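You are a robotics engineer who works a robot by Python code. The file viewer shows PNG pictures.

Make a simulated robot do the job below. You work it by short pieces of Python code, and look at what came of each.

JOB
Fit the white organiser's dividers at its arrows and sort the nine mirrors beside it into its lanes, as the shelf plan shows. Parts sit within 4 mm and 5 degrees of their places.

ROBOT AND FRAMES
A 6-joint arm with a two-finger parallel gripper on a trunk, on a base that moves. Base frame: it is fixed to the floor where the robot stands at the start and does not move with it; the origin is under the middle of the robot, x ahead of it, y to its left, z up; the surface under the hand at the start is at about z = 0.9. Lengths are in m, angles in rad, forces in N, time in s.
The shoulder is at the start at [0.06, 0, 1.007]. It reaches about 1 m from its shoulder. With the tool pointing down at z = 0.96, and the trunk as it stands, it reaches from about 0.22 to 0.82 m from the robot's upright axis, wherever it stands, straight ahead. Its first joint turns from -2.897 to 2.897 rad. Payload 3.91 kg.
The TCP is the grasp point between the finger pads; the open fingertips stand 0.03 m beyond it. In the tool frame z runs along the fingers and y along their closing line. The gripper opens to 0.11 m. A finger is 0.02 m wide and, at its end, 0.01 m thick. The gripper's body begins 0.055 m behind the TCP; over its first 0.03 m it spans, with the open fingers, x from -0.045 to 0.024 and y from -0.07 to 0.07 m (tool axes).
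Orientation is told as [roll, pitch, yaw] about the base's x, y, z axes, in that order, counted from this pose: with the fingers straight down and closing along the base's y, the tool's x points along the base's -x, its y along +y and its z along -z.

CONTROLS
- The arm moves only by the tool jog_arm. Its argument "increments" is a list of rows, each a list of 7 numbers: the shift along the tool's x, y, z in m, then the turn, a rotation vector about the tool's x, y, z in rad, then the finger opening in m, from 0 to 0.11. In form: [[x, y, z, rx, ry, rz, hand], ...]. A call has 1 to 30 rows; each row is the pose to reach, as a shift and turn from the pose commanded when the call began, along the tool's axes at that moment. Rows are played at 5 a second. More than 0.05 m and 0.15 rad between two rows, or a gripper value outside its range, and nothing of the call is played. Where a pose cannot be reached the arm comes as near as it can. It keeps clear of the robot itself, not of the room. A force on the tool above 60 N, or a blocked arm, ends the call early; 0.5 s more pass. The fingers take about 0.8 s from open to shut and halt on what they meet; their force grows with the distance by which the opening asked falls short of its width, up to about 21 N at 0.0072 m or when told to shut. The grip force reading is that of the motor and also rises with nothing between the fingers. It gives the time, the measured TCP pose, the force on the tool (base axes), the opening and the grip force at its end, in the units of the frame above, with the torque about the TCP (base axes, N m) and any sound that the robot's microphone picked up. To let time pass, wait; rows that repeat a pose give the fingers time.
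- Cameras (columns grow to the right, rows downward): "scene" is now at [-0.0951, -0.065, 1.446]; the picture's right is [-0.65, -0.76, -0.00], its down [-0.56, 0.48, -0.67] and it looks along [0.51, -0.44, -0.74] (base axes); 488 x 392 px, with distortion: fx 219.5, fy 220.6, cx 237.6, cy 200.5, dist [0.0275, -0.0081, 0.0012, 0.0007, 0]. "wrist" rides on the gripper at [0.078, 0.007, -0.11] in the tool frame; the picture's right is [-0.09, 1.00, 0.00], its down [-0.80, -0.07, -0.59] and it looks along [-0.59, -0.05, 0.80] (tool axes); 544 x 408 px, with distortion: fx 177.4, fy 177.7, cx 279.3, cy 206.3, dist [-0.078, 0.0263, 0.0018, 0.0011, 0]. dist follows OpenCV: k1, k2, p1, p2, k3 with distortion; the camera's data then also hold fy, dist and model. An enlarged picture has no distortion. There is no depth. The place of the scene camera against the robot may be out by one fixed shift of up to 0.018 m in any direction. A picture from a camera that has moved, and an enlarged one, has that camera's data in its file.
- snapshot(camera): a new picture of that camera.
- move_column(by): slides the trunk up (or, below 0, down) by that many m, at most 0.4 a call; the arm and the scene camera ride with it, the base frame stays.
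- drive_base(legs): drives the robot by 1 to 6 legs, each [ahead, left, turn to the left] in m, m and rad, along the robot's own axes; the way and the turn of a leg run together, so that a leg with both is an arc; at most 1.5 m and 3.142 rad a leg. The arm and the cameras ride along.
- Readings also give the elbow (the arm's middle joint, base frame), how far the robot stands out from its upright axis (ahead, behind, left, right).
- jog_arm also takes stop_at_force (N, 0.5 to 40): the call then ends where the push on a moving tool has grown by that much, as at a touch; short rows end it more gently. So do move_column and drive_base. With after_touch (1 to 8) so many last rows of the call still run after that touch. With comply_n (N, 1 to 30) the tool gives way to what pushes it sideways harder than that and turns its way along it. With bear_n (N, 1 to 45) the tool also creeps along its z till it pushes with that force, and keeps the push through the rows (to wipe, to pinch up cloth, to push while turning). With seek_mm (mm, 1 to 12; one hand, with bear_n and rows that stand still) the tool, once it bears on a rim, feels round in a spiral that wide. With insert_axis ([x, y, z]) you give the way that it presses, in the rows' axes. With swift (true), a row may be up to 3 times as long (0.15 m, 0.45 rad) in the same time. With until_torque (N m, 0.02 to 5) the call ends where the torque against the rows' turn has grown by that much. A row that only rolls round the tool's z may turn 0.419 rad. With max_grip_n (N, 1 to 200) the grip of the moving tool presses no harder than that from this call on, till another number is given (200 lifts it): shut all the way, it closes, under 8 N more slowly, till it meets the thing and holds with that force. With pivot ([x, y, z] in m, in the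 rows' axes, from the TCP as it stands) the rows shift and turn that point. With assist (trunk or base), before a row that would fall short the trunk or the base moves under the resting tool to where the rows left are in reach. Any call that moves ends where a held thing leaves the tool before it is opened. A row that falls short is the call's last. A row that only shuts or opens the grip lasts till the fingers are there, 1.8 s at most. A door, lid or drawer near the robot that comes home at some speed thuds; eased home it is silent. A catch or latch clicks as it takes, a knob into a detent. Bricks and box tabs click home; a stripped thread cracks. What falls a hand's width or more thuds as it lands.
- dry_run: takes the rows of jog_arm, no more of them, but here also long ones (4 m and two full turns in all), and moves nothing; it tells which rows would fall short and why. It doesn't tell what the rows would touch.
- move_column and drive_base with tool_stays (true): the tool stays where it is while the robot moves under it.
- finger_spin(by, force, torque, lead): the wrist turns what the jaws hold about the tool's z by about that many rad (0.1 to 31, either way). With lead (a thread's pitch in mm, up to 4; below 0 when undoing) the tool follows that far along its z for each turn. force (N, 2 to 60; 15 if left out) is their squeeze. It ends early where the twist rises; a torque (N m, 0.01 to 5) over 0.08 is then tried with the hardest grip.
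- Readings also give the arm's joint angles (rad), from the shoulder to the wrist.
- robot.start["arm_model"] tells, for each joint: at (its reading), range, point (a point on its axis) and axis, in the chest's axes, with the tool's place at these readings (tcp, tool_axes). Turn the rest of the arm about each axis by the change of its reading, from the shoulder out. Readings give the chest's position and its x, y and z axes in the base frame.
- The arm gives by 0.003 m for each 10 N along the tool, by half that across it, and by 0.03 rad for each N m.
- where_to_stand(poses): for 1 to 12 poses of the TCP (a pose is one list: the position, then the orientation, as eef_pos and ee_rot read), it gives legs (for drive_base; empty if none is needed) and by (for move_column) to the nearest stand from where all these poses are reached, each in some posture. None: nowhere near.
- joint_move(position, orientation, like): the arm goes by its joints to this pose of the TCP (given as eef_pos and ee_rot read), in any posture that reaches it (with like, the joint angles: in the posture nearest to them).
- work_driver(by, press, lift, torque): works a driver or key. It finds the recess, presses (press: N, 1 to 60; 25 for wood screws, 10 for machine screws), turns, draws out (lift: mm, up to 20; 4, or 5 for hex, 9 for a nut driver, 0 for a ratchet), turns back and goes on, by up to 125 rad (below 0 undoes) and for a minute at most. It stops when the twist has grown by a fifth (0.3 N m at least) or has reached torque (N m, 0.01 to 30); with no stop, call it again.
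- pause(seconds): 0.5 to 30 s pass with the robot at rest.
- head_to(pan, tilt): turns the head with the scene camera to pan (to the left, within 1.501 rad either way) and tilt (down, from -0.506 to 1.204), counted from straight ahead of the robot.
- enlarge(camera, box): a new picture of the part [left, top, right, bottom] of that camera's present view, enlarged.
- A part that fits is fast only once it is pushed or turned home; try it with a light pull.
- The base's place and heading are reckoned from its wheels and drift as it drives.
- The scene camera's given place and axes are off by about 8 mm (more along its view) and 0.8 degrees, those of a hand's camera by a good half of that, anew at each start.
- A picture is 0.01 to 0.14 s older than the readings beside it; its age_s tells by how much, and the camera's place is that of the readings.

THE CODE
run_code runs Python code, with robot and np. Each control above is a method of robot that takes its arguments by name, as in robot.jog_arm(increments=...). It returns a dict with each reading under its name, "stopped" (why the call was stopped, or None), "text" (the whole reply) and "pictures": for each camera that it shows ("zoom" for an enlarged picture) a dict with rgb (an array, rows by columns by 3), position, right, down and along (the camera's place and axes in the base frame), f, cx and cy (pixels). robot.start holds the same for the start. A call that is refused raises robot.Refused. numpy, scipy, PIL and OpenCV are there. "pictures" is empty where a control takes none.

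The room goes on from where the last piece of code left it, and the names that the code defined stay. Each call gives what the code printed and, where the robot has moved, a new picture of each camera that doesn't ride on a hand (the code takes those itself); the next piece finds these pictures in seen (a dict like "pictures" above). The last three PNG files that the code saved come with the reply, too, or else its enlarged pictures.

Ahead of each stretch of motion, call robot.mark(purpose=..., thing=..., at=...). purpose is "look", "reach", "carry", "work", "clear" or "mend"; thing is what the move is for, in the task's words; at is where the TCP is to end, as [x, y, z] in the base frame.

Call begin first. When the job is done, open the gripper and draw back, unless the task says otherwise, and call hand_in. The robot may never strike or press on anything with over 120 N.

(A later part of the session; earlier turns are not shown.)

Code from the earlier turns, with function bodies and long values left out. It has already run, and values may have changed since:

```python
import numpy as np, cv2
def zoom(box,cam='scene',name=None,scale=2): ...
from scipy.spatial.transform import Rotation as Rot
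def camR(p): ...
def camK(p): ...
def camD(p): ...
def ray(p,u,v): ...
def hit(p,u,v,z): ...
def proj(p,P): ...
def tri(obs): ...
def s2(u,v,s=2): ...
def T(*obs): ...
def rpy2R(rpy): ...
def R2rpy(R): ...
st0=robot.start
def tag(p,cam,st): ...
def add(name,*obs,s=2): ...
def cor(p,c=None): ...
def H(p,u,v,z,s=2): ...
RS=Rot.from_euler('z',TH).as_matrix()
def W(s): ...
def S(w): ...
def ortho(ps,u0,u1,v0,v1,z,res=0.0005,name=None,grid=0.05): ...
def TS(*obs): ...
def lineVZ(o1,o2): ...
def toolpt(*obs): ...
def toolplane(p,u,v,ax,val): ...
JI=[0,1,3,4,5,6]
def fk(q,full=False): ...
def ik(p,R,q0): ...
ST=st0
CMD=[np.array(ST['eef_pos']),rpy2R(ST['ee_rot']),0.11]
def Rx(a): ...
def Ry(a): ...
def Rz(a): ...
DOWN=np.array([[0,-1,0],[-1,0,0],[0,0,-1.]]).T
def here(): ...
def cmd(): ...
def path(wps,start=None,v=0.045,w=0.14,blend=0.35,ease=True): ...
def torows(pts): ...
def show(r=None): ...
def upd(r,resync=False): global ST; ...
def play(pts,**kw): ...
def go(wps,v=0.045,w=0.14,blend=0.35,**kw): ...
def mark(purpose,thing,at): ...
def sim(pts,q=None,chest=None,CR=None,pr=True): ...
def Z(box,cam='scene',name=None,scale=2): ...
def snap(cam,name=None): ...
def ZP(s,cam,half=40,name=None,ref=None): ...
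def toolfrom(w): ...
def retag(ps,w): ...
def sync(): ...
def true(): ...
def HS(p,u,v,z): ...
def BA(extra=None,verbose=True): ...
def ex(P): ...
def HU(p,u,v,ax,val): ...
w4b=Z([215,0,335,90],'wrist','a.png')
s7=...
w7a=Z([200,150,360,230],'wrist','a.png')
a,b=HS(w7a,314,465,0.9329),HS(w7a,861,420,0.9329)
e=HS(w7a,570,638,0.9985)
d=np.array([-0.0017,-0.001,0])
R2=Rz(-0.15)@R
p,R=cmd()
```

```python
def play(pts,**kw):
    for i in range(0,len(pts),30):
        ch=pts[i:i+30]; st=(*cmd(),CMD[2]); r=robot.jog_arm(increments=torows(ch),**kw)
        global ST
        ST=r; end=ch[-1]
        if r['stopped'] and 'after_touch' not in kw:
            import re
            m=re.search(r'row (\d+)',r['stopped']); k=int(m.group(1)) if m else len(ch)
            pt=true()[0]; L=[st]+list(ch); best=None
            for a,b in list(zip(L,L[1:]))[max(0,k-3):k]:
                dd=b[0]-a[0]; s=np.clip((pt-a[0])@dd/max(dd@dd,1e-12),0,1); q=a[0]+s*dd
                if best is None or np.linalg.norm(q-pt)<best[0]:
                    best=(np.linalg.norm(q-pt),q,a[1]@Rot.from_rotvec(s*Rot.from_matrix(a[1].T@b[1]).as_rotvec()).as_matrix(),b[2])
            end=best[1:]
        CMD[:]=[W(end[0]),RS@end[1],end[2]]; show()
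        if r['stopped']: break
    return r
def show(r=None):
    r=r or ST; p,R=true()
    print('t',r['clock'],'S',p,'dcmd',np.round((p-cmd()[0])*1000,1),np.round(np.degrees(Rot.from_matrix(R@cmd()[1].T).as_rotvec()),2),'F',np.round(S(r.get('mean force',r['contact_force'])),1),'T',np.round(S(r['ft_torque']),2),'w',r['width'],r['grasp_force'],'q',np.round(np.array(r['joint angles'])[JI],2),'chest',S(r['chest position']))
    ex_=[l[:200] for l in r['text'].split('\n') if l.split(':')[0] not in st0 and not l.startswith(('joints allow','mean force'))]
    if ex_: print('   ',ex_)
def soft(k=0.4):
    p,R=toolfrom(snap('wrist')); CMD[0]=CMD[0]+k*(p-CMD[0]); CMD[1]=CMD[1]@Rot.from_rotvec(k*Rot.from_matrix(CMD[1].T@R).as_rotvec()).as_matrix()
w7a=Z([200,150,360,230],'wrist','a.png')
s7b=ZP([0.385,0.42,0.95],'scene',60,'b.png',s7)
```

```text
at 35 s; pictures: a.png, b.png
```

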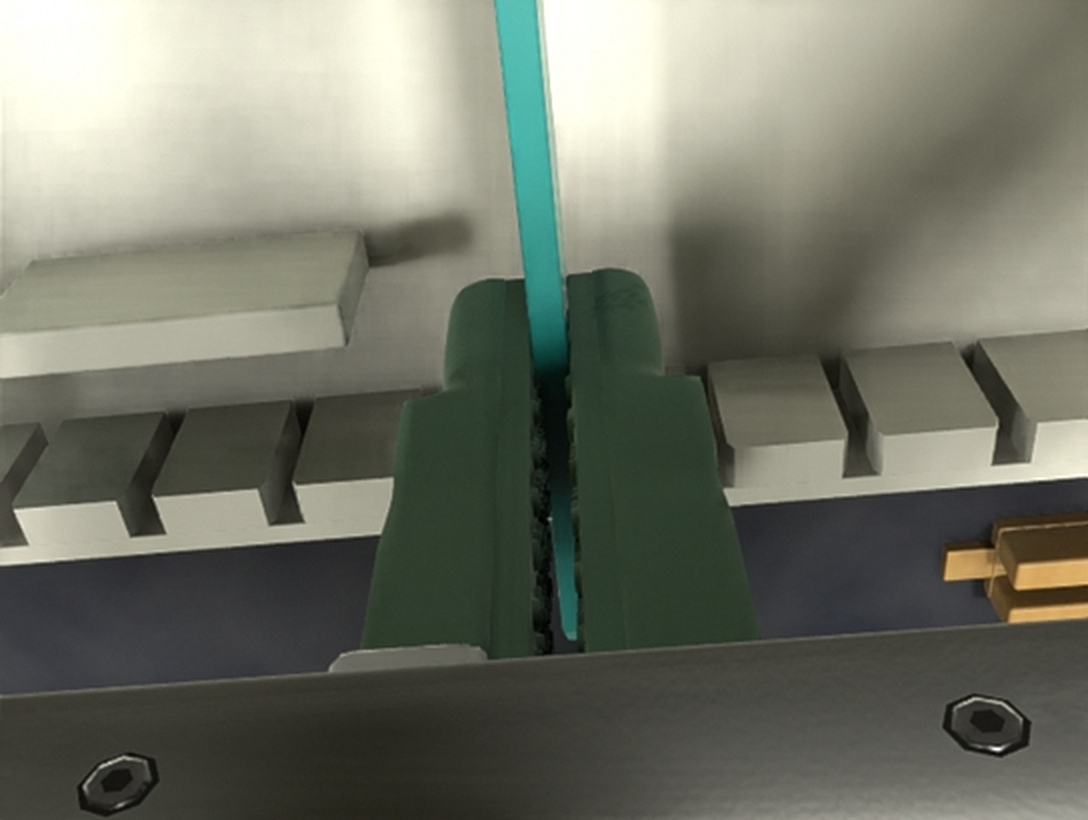

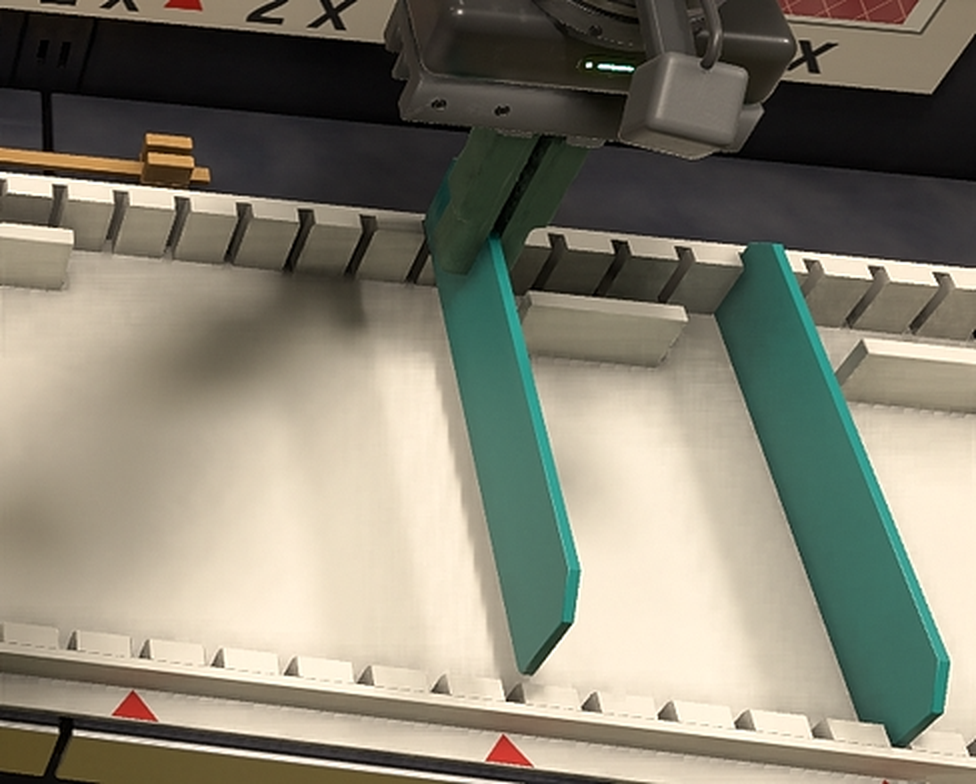

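```python
a,b=HS(w7a,287,523,0.9329),HS(w7a,860,475,0.9329); e=HS(w7a,570,639,0.9817); print(a,b,(a+b)/2,e)
print('front top',HS(s7b,568,569,0.9817),HU(s7b,568,569,0,0.378),'bottom',HU(s7b,518,669,0,0.378))
print('front slot',HS(s7b,514,700,0.918))
```

```text
[0.4337 0.5222 0.9329] [0.3333 0.5226 0.9329] [0.3835 0.5224 0.9329] [0.3833 0.5108 0.9817]
front top [0.3782 0.3226 0.9817] [0.378  0.3223 0.9821] bottom [0.378  0.3134 0.935 ]
front slot [0.3826 0.3118 0.918 ]
at 35 s; pictures: none, as the robot has not moved
```

```python
p,R=cmd(); R2=Rz(0.3)@R
pts=[(p+[0.0018,0,0],R2,0),(p+[0.0018,0,-0.002],R2,0),(p+[0.0018,0,-0.006],R2,0),(p+[0.0018,0.0015,-0.010],R2,0)]+[(p+[0.0018,0.0015,-0.010-0.0035*k],R2,0) for k in range(1,9)]
r=play(pts,stop_at_force=11)
s7b=ZP([0.385,0.42,0.95],'scene',60,'b.png',s7)
```

```text
t 36.3 S [0.385  0.4788 0.989 ] dcmd [-1.1 -0.5  0.6] [-0.   -0.04 -0.45] F [ 1.   0.  -0.4] T [ 0.09 -0.05 -0.04] w 0.0033 21.2 q [ 1.5   0.8   1.04  0.    1.29 -0.66] chest [0.0021 0.0013 1.0059]
    ["stopped in row 5: the force on the tool changed by as much as was asked; the commanded pose now lies on the row's line, as far along as the tool got"]
at 36 s; pictures: scene, b.png
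```

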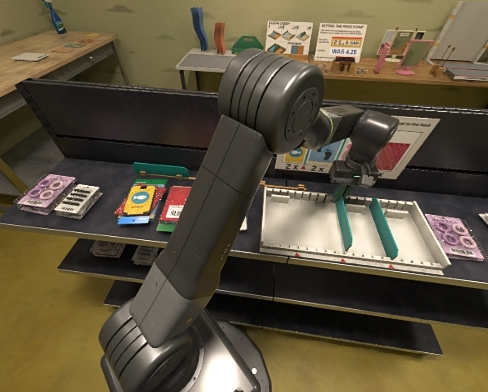

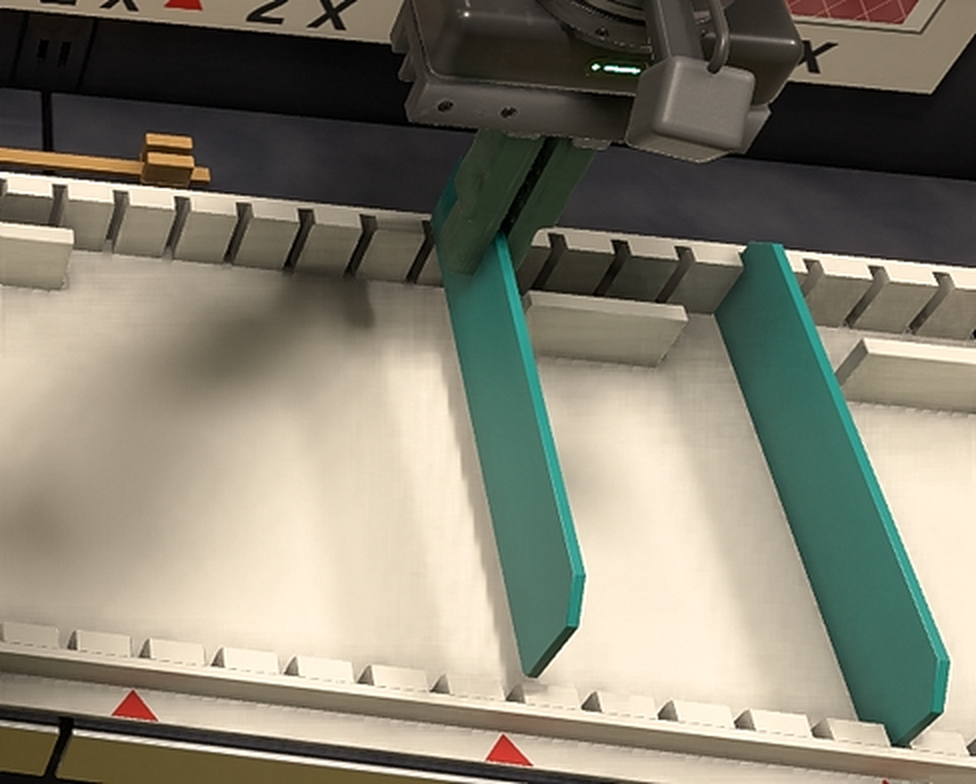

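```python
s7c=ZP([0.385,0.52,0.935],'scene',20,'a.png',s7)
p,R=cmd()
r=play([(p+[-0.0016,0,0.0008],Rz(0.3)@R,0)])
s7d=ZP([0.385,0.52,0.935],'scene',20,'b.png',s7)
```

```text
t 36.7 S [0.3829 0.48   0.9884] dcmd [-1.6  0.7 -0.8] [-0.15 -0.06 -0.27] F [ 0.6 -0.1 -0.8] T [ 0.03  0.02 -0.02] w 0.0033 20.9 q [ 1.5   0.8   1.05  0.    1.28 -0.66] chest [0.0021 0.0014 1.0059]
at 37 s; pictures: scene, a.png, b.png
```

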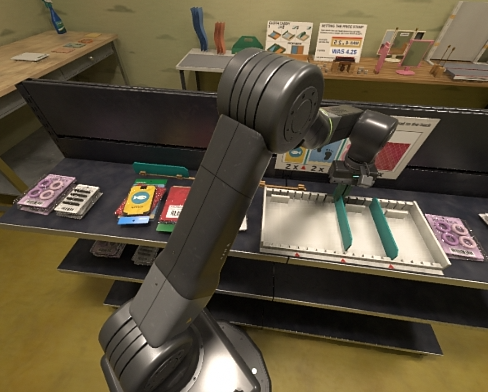

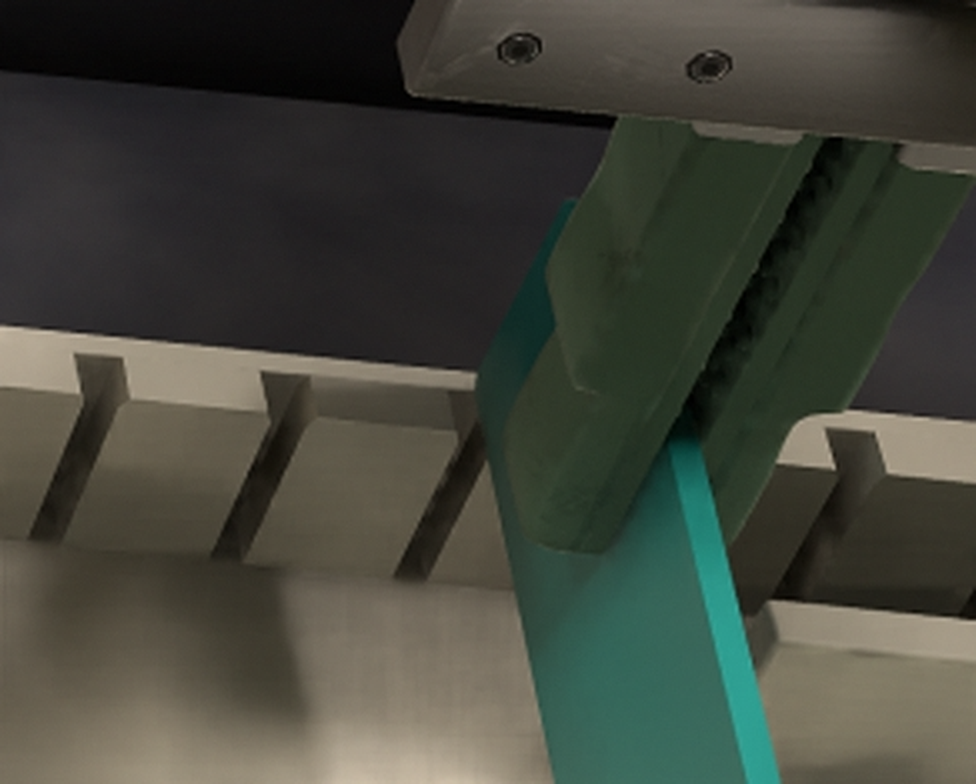

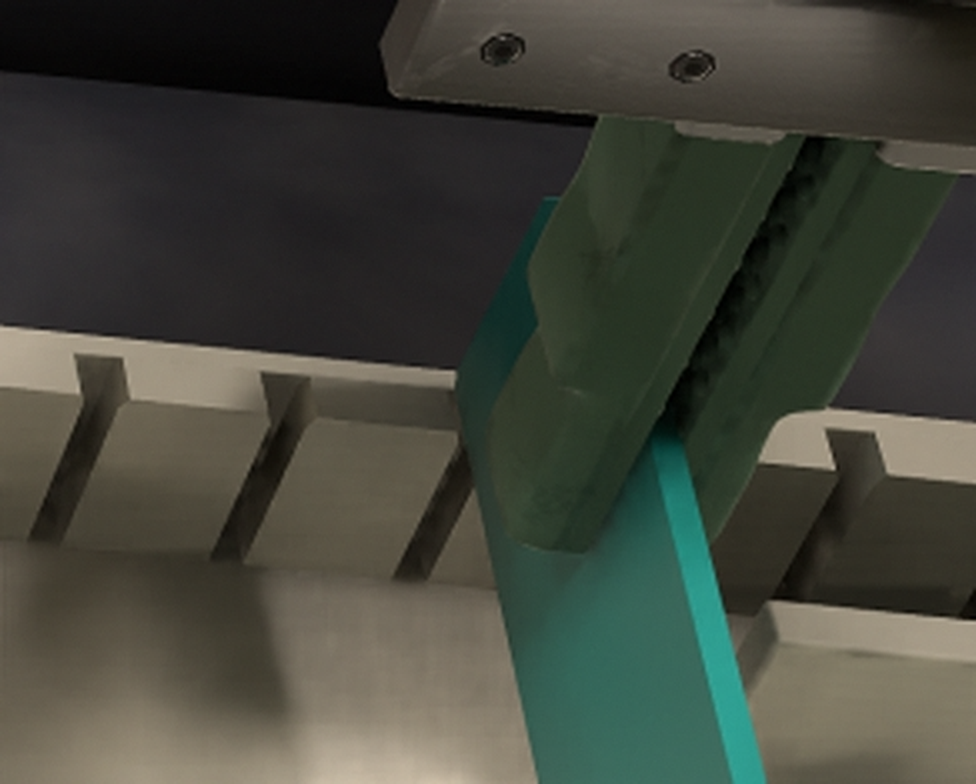

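```python
p,R=cmd()
r=play([(p+[0,-0.0012,0],R,0)]+[(p+[0,-0.0012,-0.003*k],R,0) for k in range(1,5)],stop_at_force=8)
s7d=ZP([0.385,0.52,0.935],'scene',20,'a.png',s7)
s7e=ZP([0.385,0.32,0.925],'scene',25,'b.png',s7)
```

```text
t 38.1 S [0.3827 0.4785 0.9763] dcmd [-1.8  0.4 -0.9] [-0.33  0.09 -0.32] F [-0.1 -0.7 -0.4] T [ 0.   -0.03 -0.01] w 0.0033 21.0 q [ 1.5   0.81  1.06  0.    1.26 -0.66] chest [0.0022 0.0012 1.006 ]
at 38 s; pictures: scene, a.png, b.png
```

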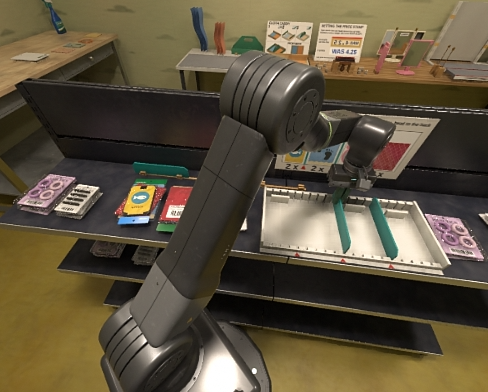

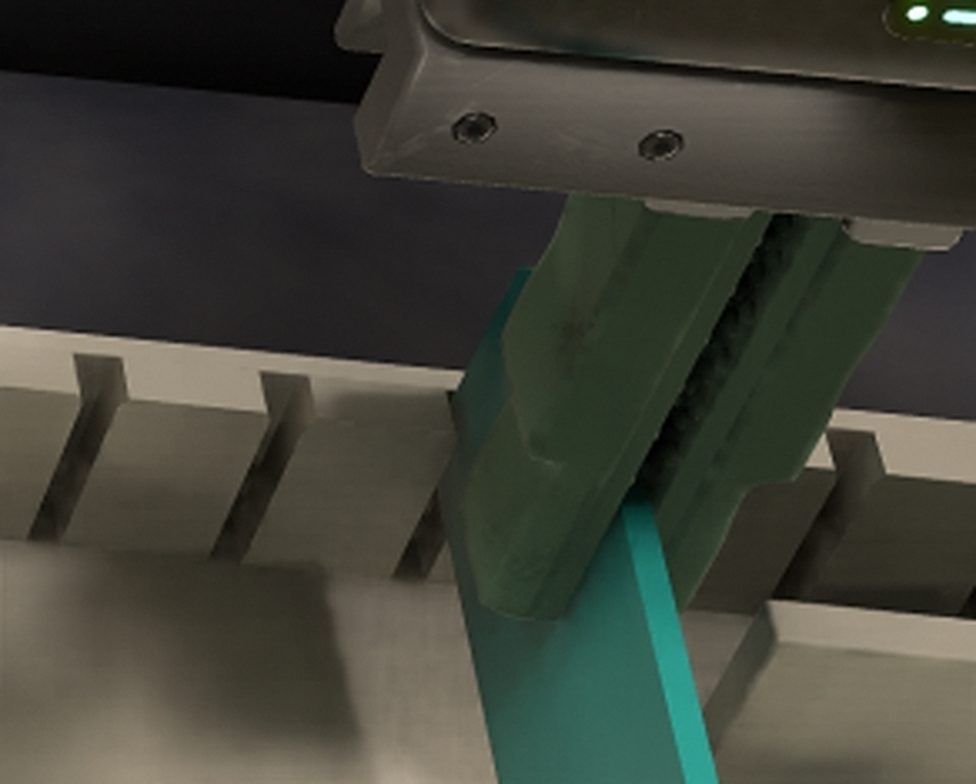

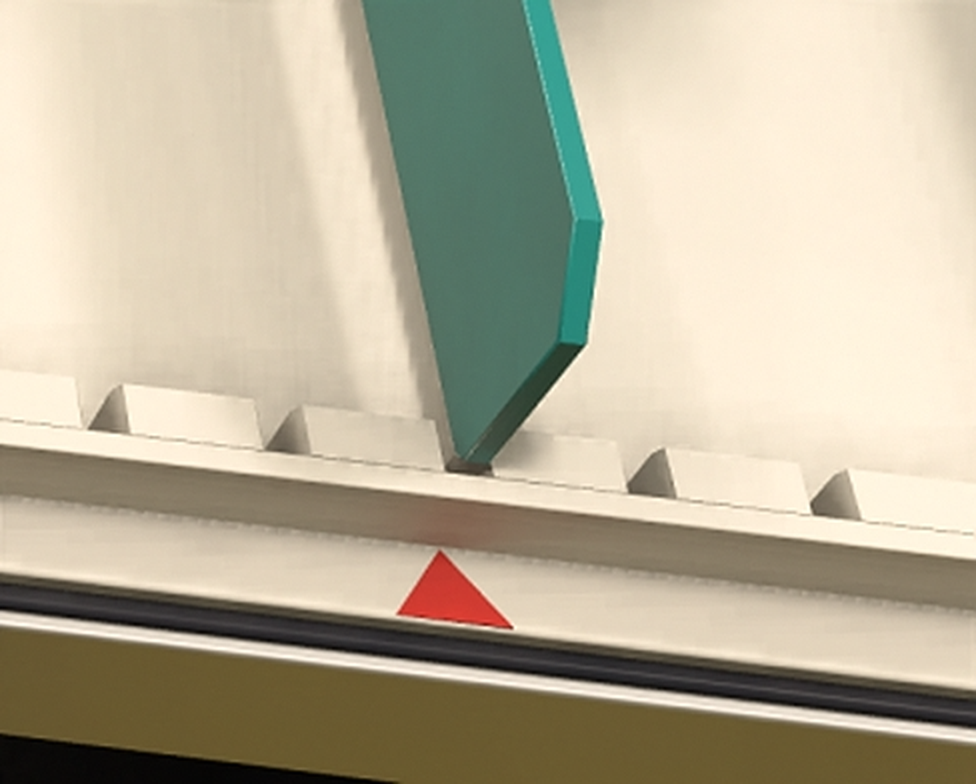

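```python
p,R=cmd()
mark('work','press the divider home',p+[0,0,-0.017])
r=play([(p+[0,0.0006,-0.003*k],R,0) for k in range(1,9)],stop_at_force=10)
s7e=ZP([0.385,0.42,0.94],'scene',60,'b.png',s7)
```

```text
t 40.4 S [0.3824 0.4795 0.9611] dcmd [-2.1  0.8  0. ] [-0.59  0.2  -0.38] F [ 0.2 -1.   0.7] T [-0.21  0.    0.  ] w 0.0033 21.3 q [ 1.5   0.84  1.07 -0.    1.24 -0.66] chest [0.0021 0.0012 1.0059]
    ["stopped in row 8: the force on the tool changed by as much as was asked; the commanded pose now lies on the row's line, as far along as the tool got"]
at 40 s; pictures: scene, b.png
```

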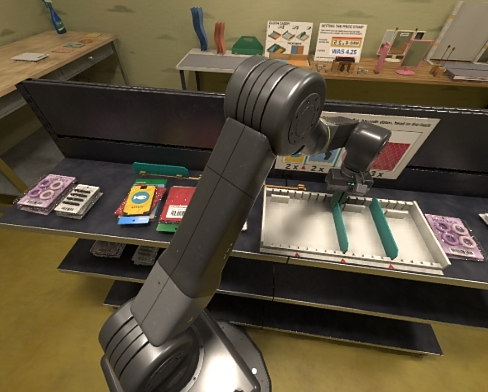

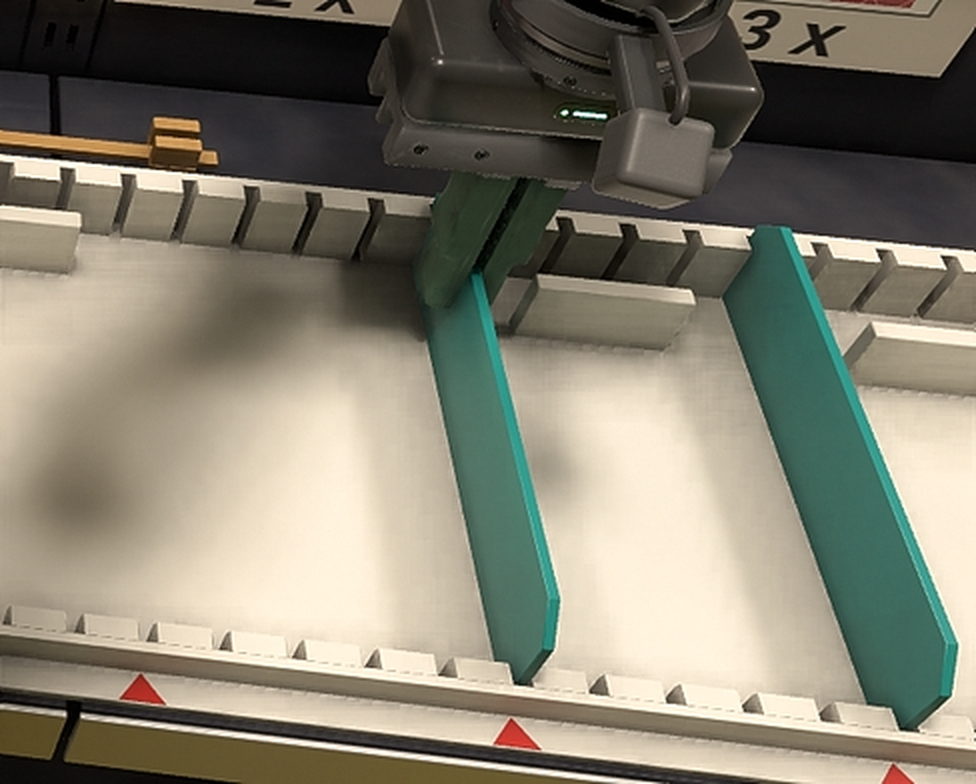

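```python
p,R=cmd()
mark('clear','divider',p+[0,0,0.05])
r=play([(p,R,0.025)])
soft()
RD=Rx(2.5)@Rz(89.5)@DOWN
mark('reach','left-hand divider',[-0.233,0.574,0.961])
r=go([(p+[0,0,0.06],R,0.03),([-0.10,0.52,1.03],Rz(80)@DOWN,0.03),([-0.232,0.568,1.005],RD,0.03,0.8),([-0.233,0.570,0.995],RD,0.03,0.3)])
w8=snap('wrist'); w8a=Z([160,20,400,230],'wrist','a.png')
s8=snap('scene'); s8a=ZP([0.385,0.42,0.94],'scene',60,'b.png',s8)
w8b=Z([300,0,544,183],'wrist','c.png')
```

```text
t 41.2 S [0.3822 0.4794 0.9593] dcmd [-2.3  0.7 -1.8] [-0.22  0.44 -0.38] F [ 0.  -0.1  0.3] T [0.05 0.04 0.  ] w 0.0251 0.0 q [ 1.5   0.83  1.08  0.    1.23 -0.66] chest [0.0021 0.0014 1.006 ]
t 45.7 S [-0.2343  0.5721  0.993 ] dcmd [-1.3  2.1 -2. ] [-0.21 -0.04 -0.35] F [ 0.7 -0.1 -0.5] T [-0.03 -0.    0.04] w 0.03 0.1 q [ 0.37  0.68  1.26 -0.02  1.18 -1.08] chest [-0.0005  0.0007  1.0066]
at 46 s; pictures: scene, a.png, b.png, c.png
```

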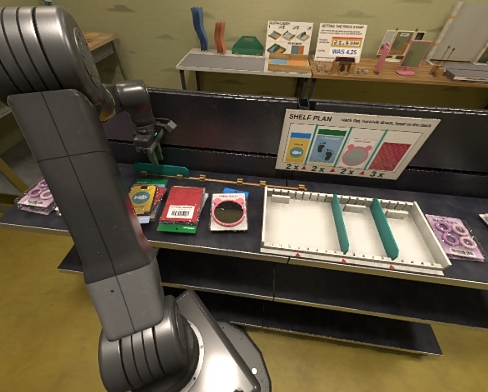

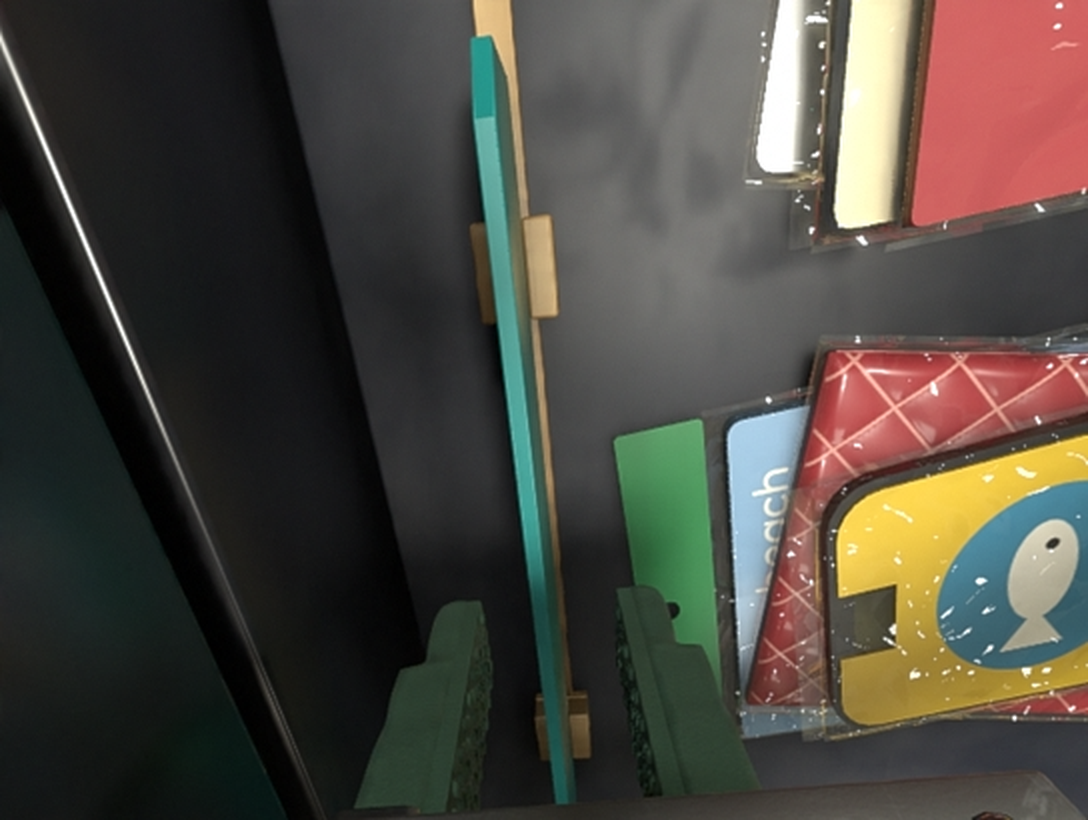

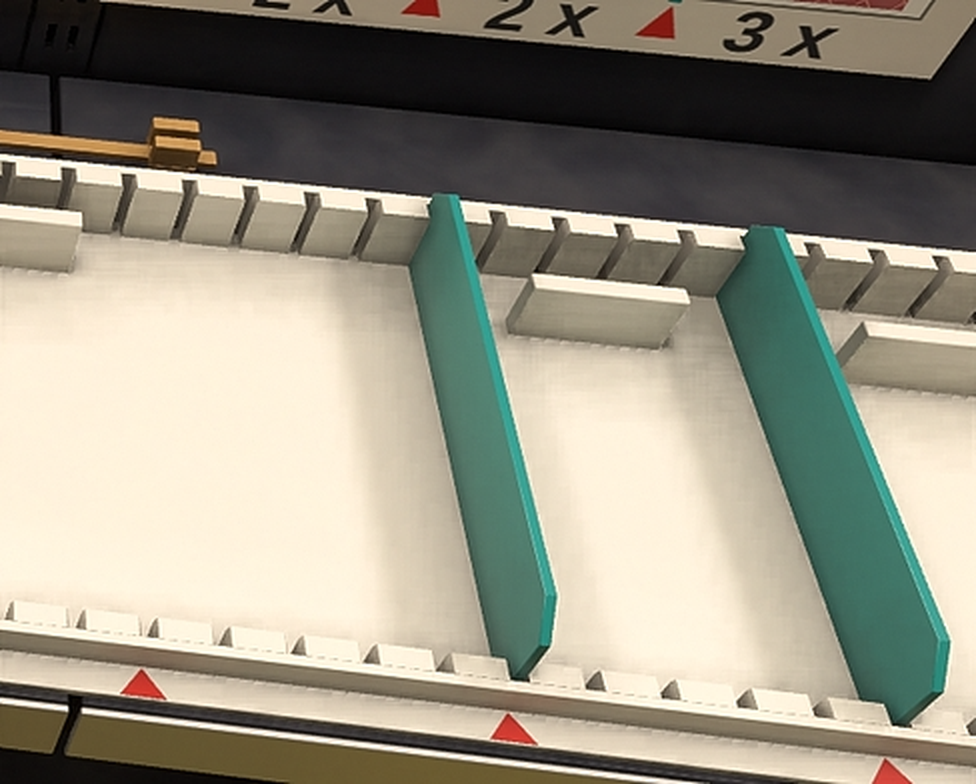

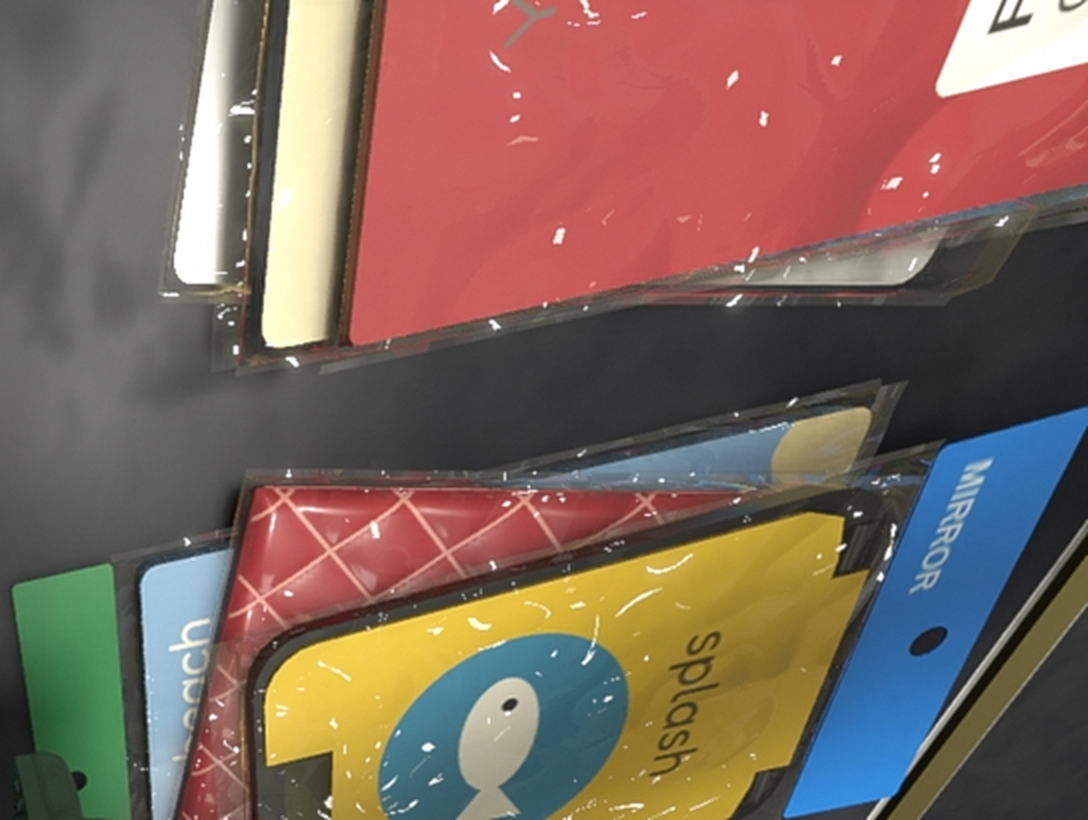

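```python
print('seated',HS(s8a,546,595,0.9518),HS(s8a,449,196,0.9518),HS(s8a,938,639,0.9518),HS(s8a,773,228,0.9518))
E=[HS(w8a,u,v,0.9517) for u,v in ((474,119),(495,117),(555,800),(569,800))]; print(E)
c=(E[0]+E[1])/2; d=(E[2]+E[3])/2-c; d/=np.linalg.norm(d); cen=c+0.0927*d; print(cen,np.degrees(np.arctan2(-d[1],-d[0])))
p,R=cmd(); pt=true()[0]
dl=np.array([cen[0],cen[1]-0.001,0.961])-pt; print(dl)
assert np.abs(dl[:2]).max()<0.005
r=go([(p+dl*[1,1,0.3],Rz(0.3)@R,0.03),(p+dl,Rz(0.3)@R,0.03)],v=0.02,stop_at_force=5)
w9=snap('wrist'); w9a=Z([160,0,400,230],'wrist','a.png')
w9b=ZP([-0.16,0.49,0.928],'wrist',40,'b.png',w9); w9c=ZP([-0.2,0.495,0.912],'wrist',40,'c.png',w9)
```

```text
seated [0.3814 0.3243 0.9518] [0.3819 0.5097 0.9518] [0.5067 0.3241 0.9518] [0.5076 0.5093 0.9518]
[array([-0.1405,  0.5776,  0.9517]), array([-0.1407,  0.5739,  0.9517]), array([-0.2997,  0.5793,  0.9517]), array([-0.3   ,  0.5748,  0.9517])]
[-0.2333  0.5765  0.9517] -0.47626763221742013
[ 0.001   0.0034 -0.032 ]
t 47.4 S [-0.2331  0.5754  0.9624] dcmd [-1.1  2.  -0.5] [-0.32  0.04 -0.12] F [ 1.   0.3 -0.3] T [-0.03 -0.02 -0.03] w 0.03 0.1 q [ 0.38  0.72  1.28 -0.02  1.11 -1.1 ] chest [-0.0005  0.0008  1.0066]
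at 47 s; pictures: scene, a.png, b.png, c.png
```

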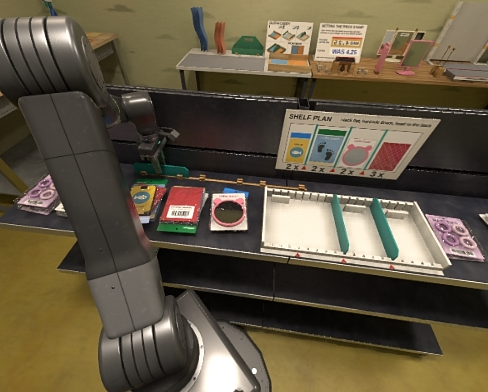

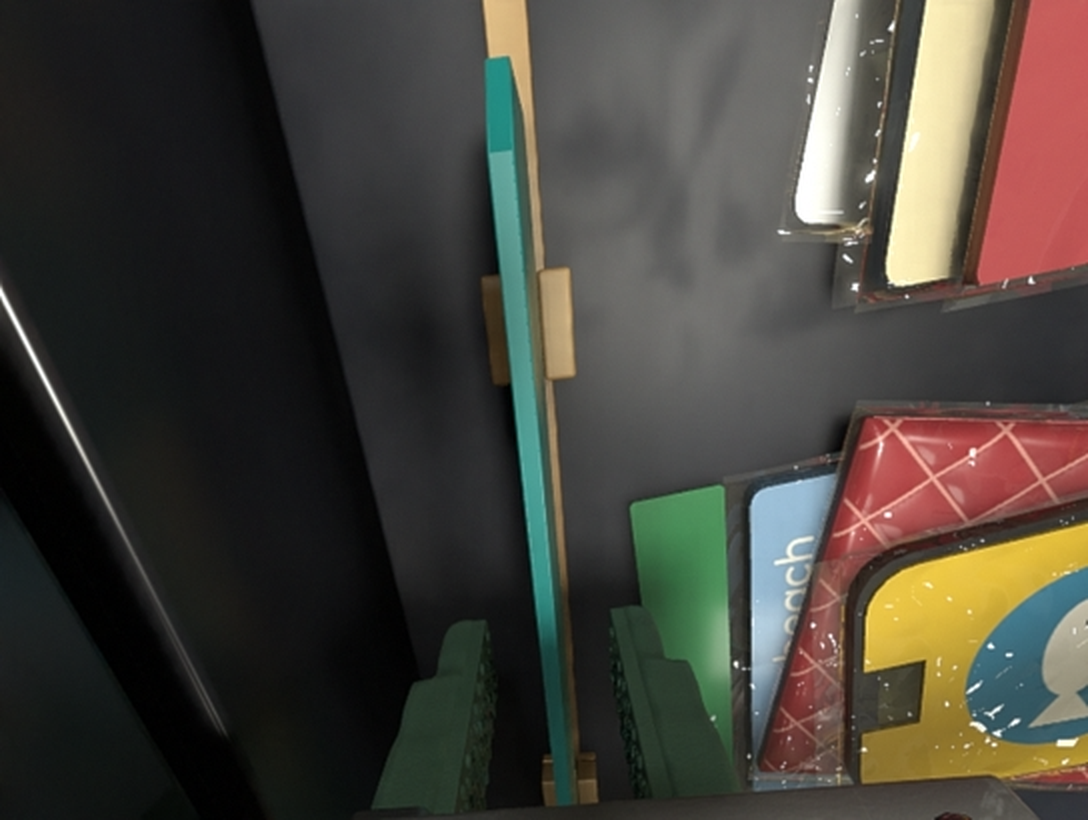

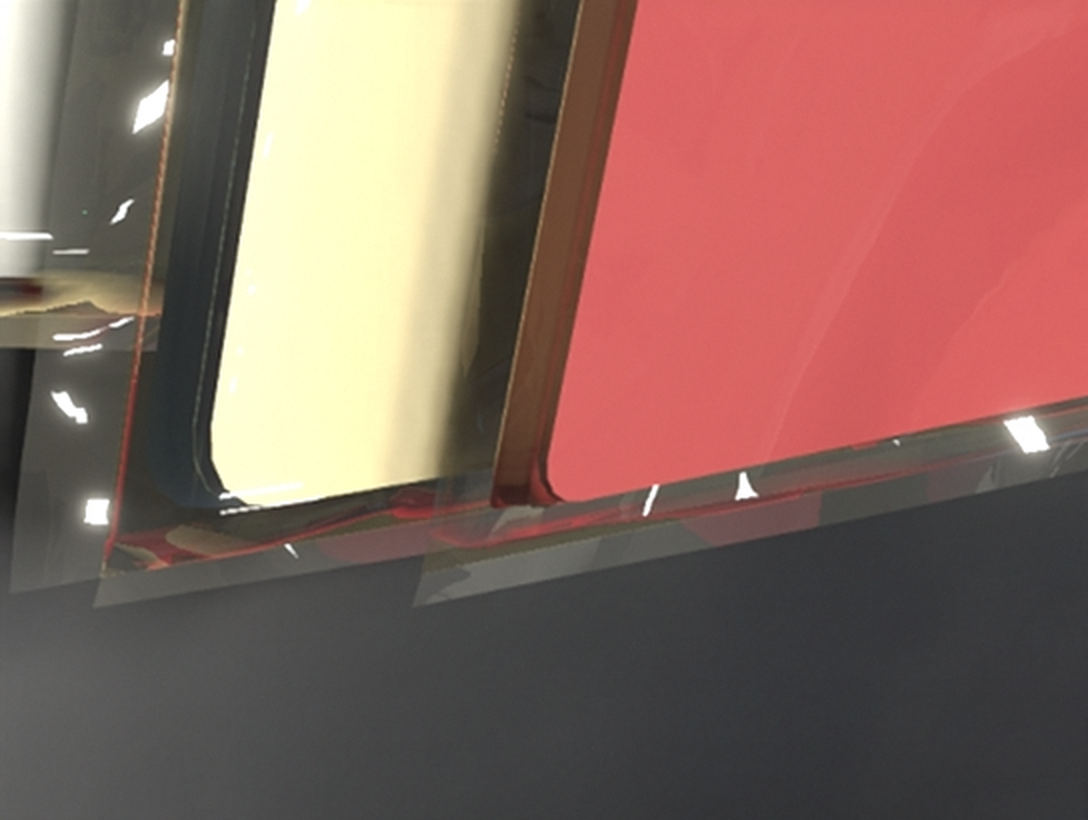

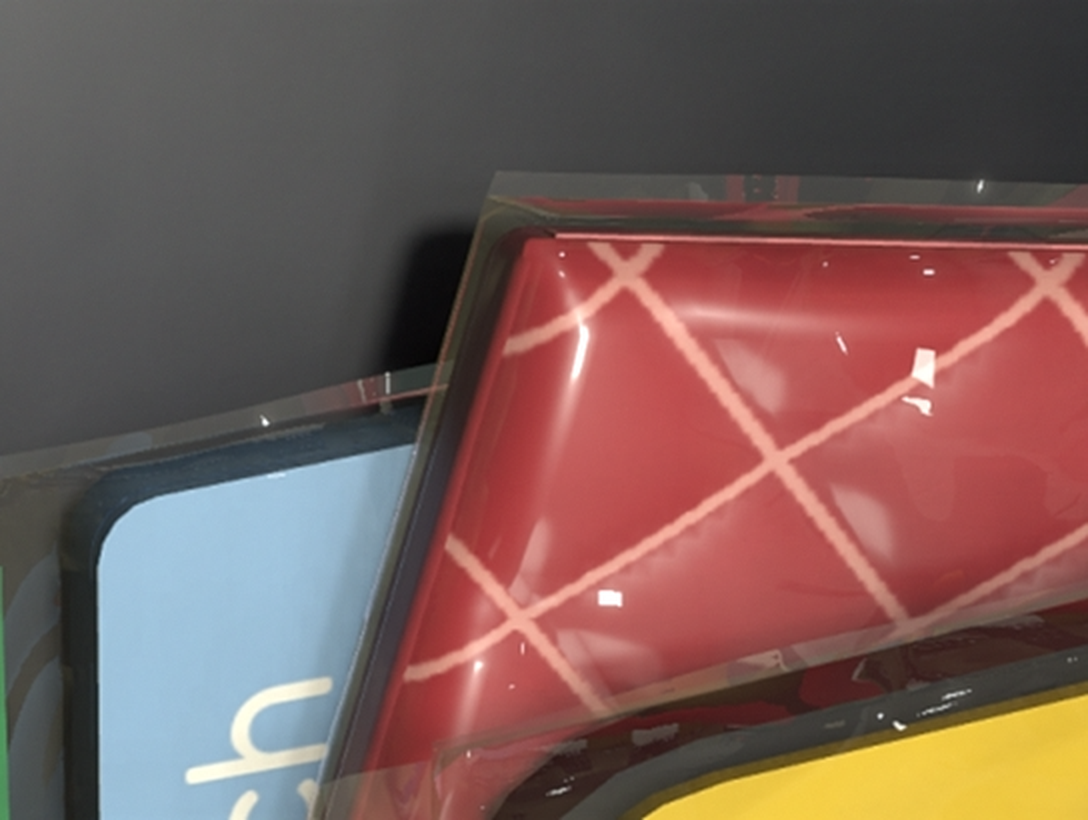

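```python
p,R=cmd()
r=play([(p,R,0.0)])
mark('carry','divider to the left arrow',[0.259,0.4185,0.962])
r=go([(p+[0,0,0.02],R,0.0)],v=0.01,stop_at_force=12)
if not r['stopped']:
    soft(0.3)
    RI=Rz(-0.4)@DOWN
    r=go([([-0.22,0.54,1.035],R,0),([0.0,0.45,1.05],Rz(45)@DOWN,0),([0.25,0.418,1.035],RI,0),([0.258,0.4175,1.01],RI,0,0.4),([0.258,0.4175,0.997],RI,0,0.2)])
    w10=snap('wrist'); s10=snap('scene')
    w10a=Z([215,0,335,90],'wrist','a.png'); w10b=Z([200,160,370,240],'wrist','b.png')
    s10a=ZP([0.26,0.52,0.935],'scene',25,'c.png',s10)
```

```text
t 48.4 S [-0.2341  0.5736  0.9613] dcmd [-2.2  0.2 -1.6] [-0.35 -0.04 -0.11] F [ 0.2 -1.   0.1] T [-0.11  0.02 -0.02] w 0.0031 21.0 q [ 0.38  0.72  1.28 -0.02  1.11 -1.1 ] chest [-0.0005  0.0005  1.0066]
t 49.9 S [-0.2335  0.574   0.9819] dcmd [-1.5  0.6 -1.1] [-0.13  0.05 -0.2 ] F [ 0.4 -0.2 -0.5] T [-0.02  0.01  0.  ] w 0.0031 21.0 q [ 0.37  0.7   1.26 -0.02  1.15 -1.1 ] chest [-0.0005  0.0008  1.0066]
t 54.5 S [0.2583 0.4173 0.9994] dcmd [ 0.3 -0.2  2.4] [-0.2  -0.09  0.23] F [-0.1 -0.1  0. ] T [ 0.04 -0.03  0.  ] w 0.0031 21.3 q [ 1.38  0.53  1.48 -0.    1.13 -0.54] chest [0.002  0.0006 1.0071]
at 55 s; pictures: scene, a.png, b.png, c.png
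```

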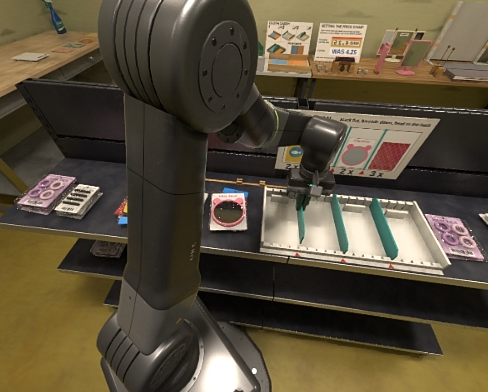

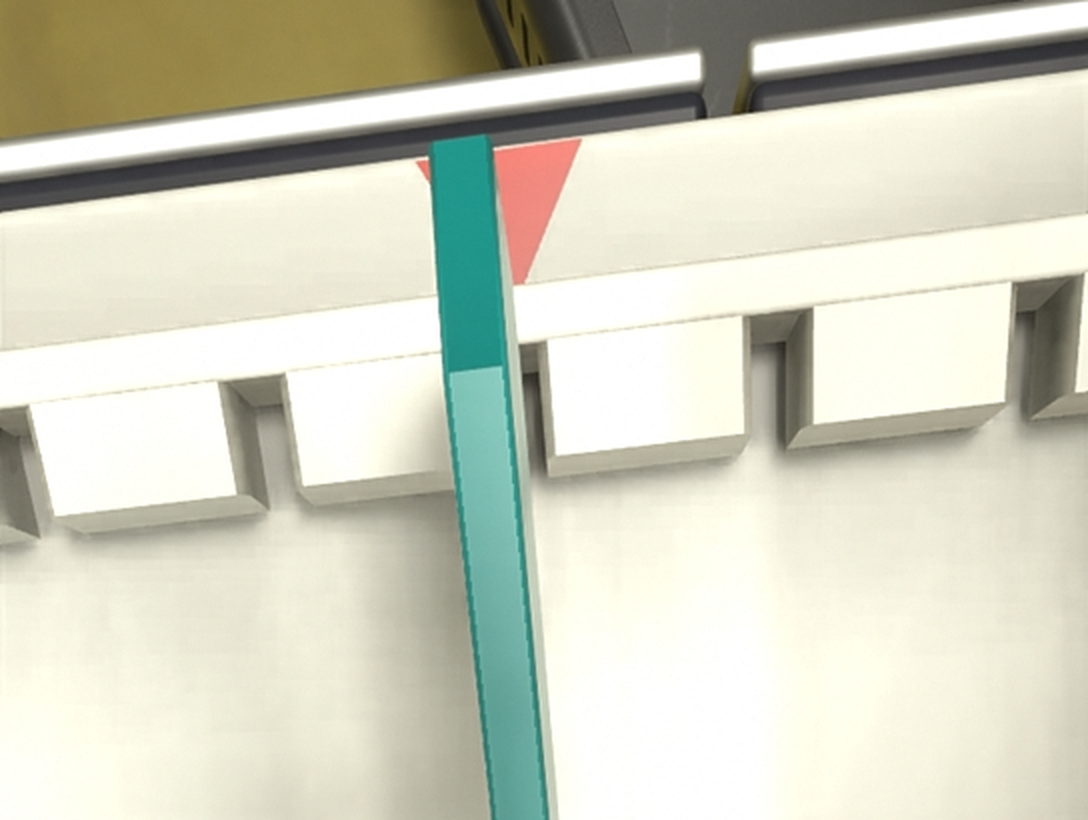

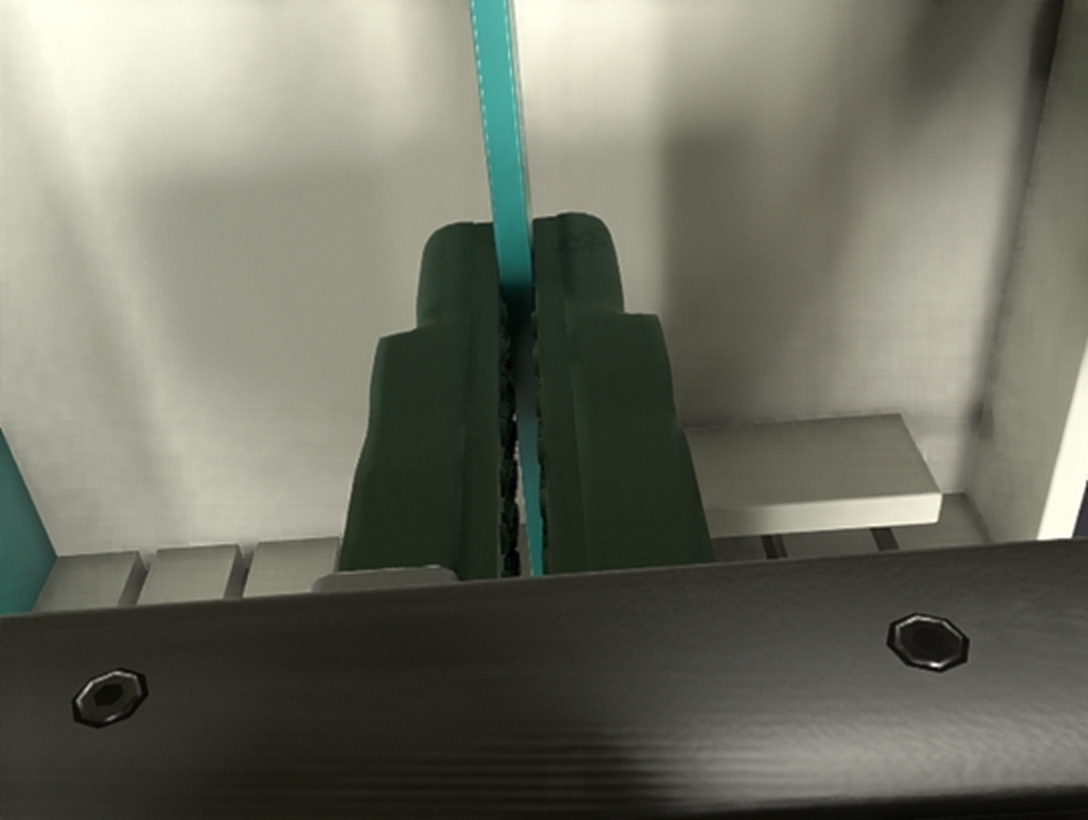

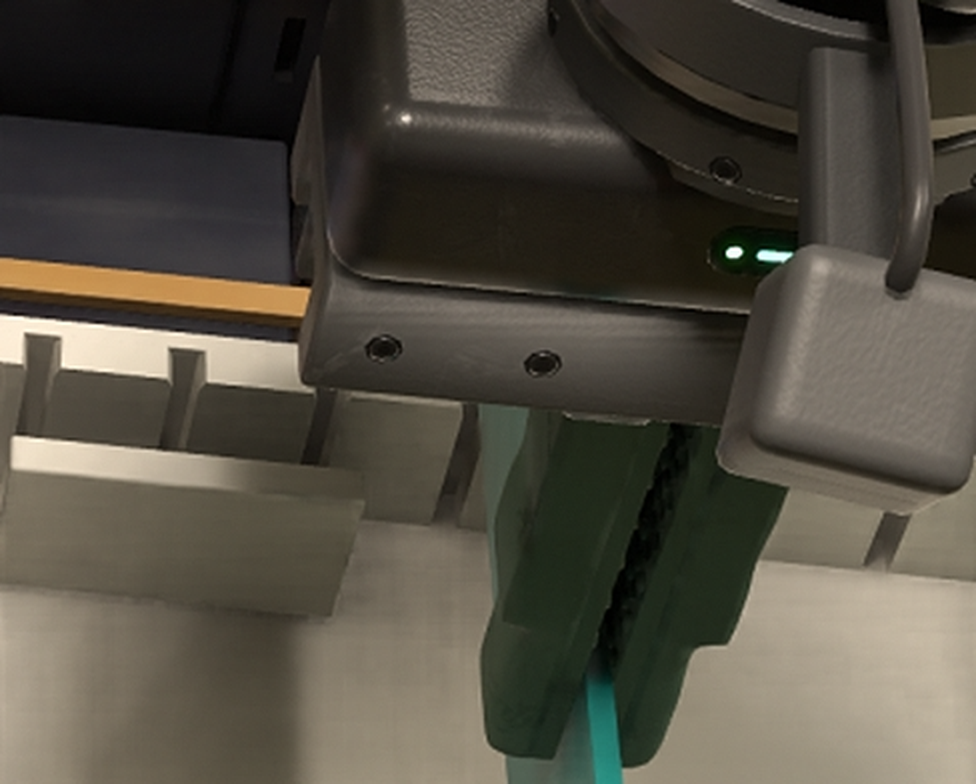

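```python
pt,Rt=true(); print(pt,np.degrees(Rot.from_matrix(Rt@DOWN.T).as_rotvec()))
print('tooth',HS(w10a,546,342,0.918),HS(w10a,742,316,0.918),HS(w10a,283,374,0.918),HS(w10a,30,404,0.918),HS(w10a,1011,282,0.918),'div front',HS(w10a,490,134,0.9768),HS(w10a,502,365,0.9886))
print('ref',HS(w4b,528,195,0.918),HS(w4b,489,122,0.94),HS(w4b,500,350,0.9518))
print('lower edge',HS(s10a,478,405,0.9405),HS(s10a,493,590,0.9405),HS(s10a,507,780,0.9405),'slots',HS(s10a,43,335,0.9329),HS(s10a,187,348,0.9329))
```

```text
[0.2583 0.4173 0.9994] [-0.1998 -0.0885 -0.1714]
tooth [0.2539 0.3127 0.918 ] [0.2353 0.3127 0.918 ] [0.2791 0.3124 0.918 ] [0.3039 0.3121 0.918 ] [0.2103 0.3129 0.918 ] div front [0.2562 0.3124 0.9768] [0.2565 0.3244 0.9886]
ref [0.5047 0.3107 0.918 ] [0.5068 0.3119 0.94  ] [0.5072 0.3237 0.9518]
lower edge [0.2573 0.5098 0.9405] [0.2574 0.4671 0.9405] [0.2572 0.4266 0.9405] slots [0.1842 0.5245 0.9329] [0.2093 0.5247 0.9329]
at 55 s; pictures: none, as the robot has not moved
```

```python
p,R=cmd()
pts=[(p+[0,0,-0.004*k],R,0) for k in range(1,4)]+[(p+[0,0.0015,-0.004*k],R,0) for k in range(4,12)]
r=play(pts,stop_at_force=10)
w10c=Z([215,0,335,90],'wrist','a.png'); s10a=ZP([0.3,0.42,0.935],'scene',60,'c.png',s10)
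```

```text
t 57.2 S [0.2578 0.4191 0.9611] dcmd [-0.2  0.1  0. ] [-0.21 -0.07  0.13] F [ 0.4 -2.7  2.6] T [ 0.08  0.01 -0.05] w 0.0031 21.4 q [ 1.37  0.58  1.52 -0.    1.04 -0.53] chest [0.002  0.0004 1.007 ]
    ["stopped in row 11: the force on the tool changed by as much as was asked; the commanded pose now lies on the row's line, as far along as the tool got"]
at 57 s; pictures: scene, a.png, c.png
```

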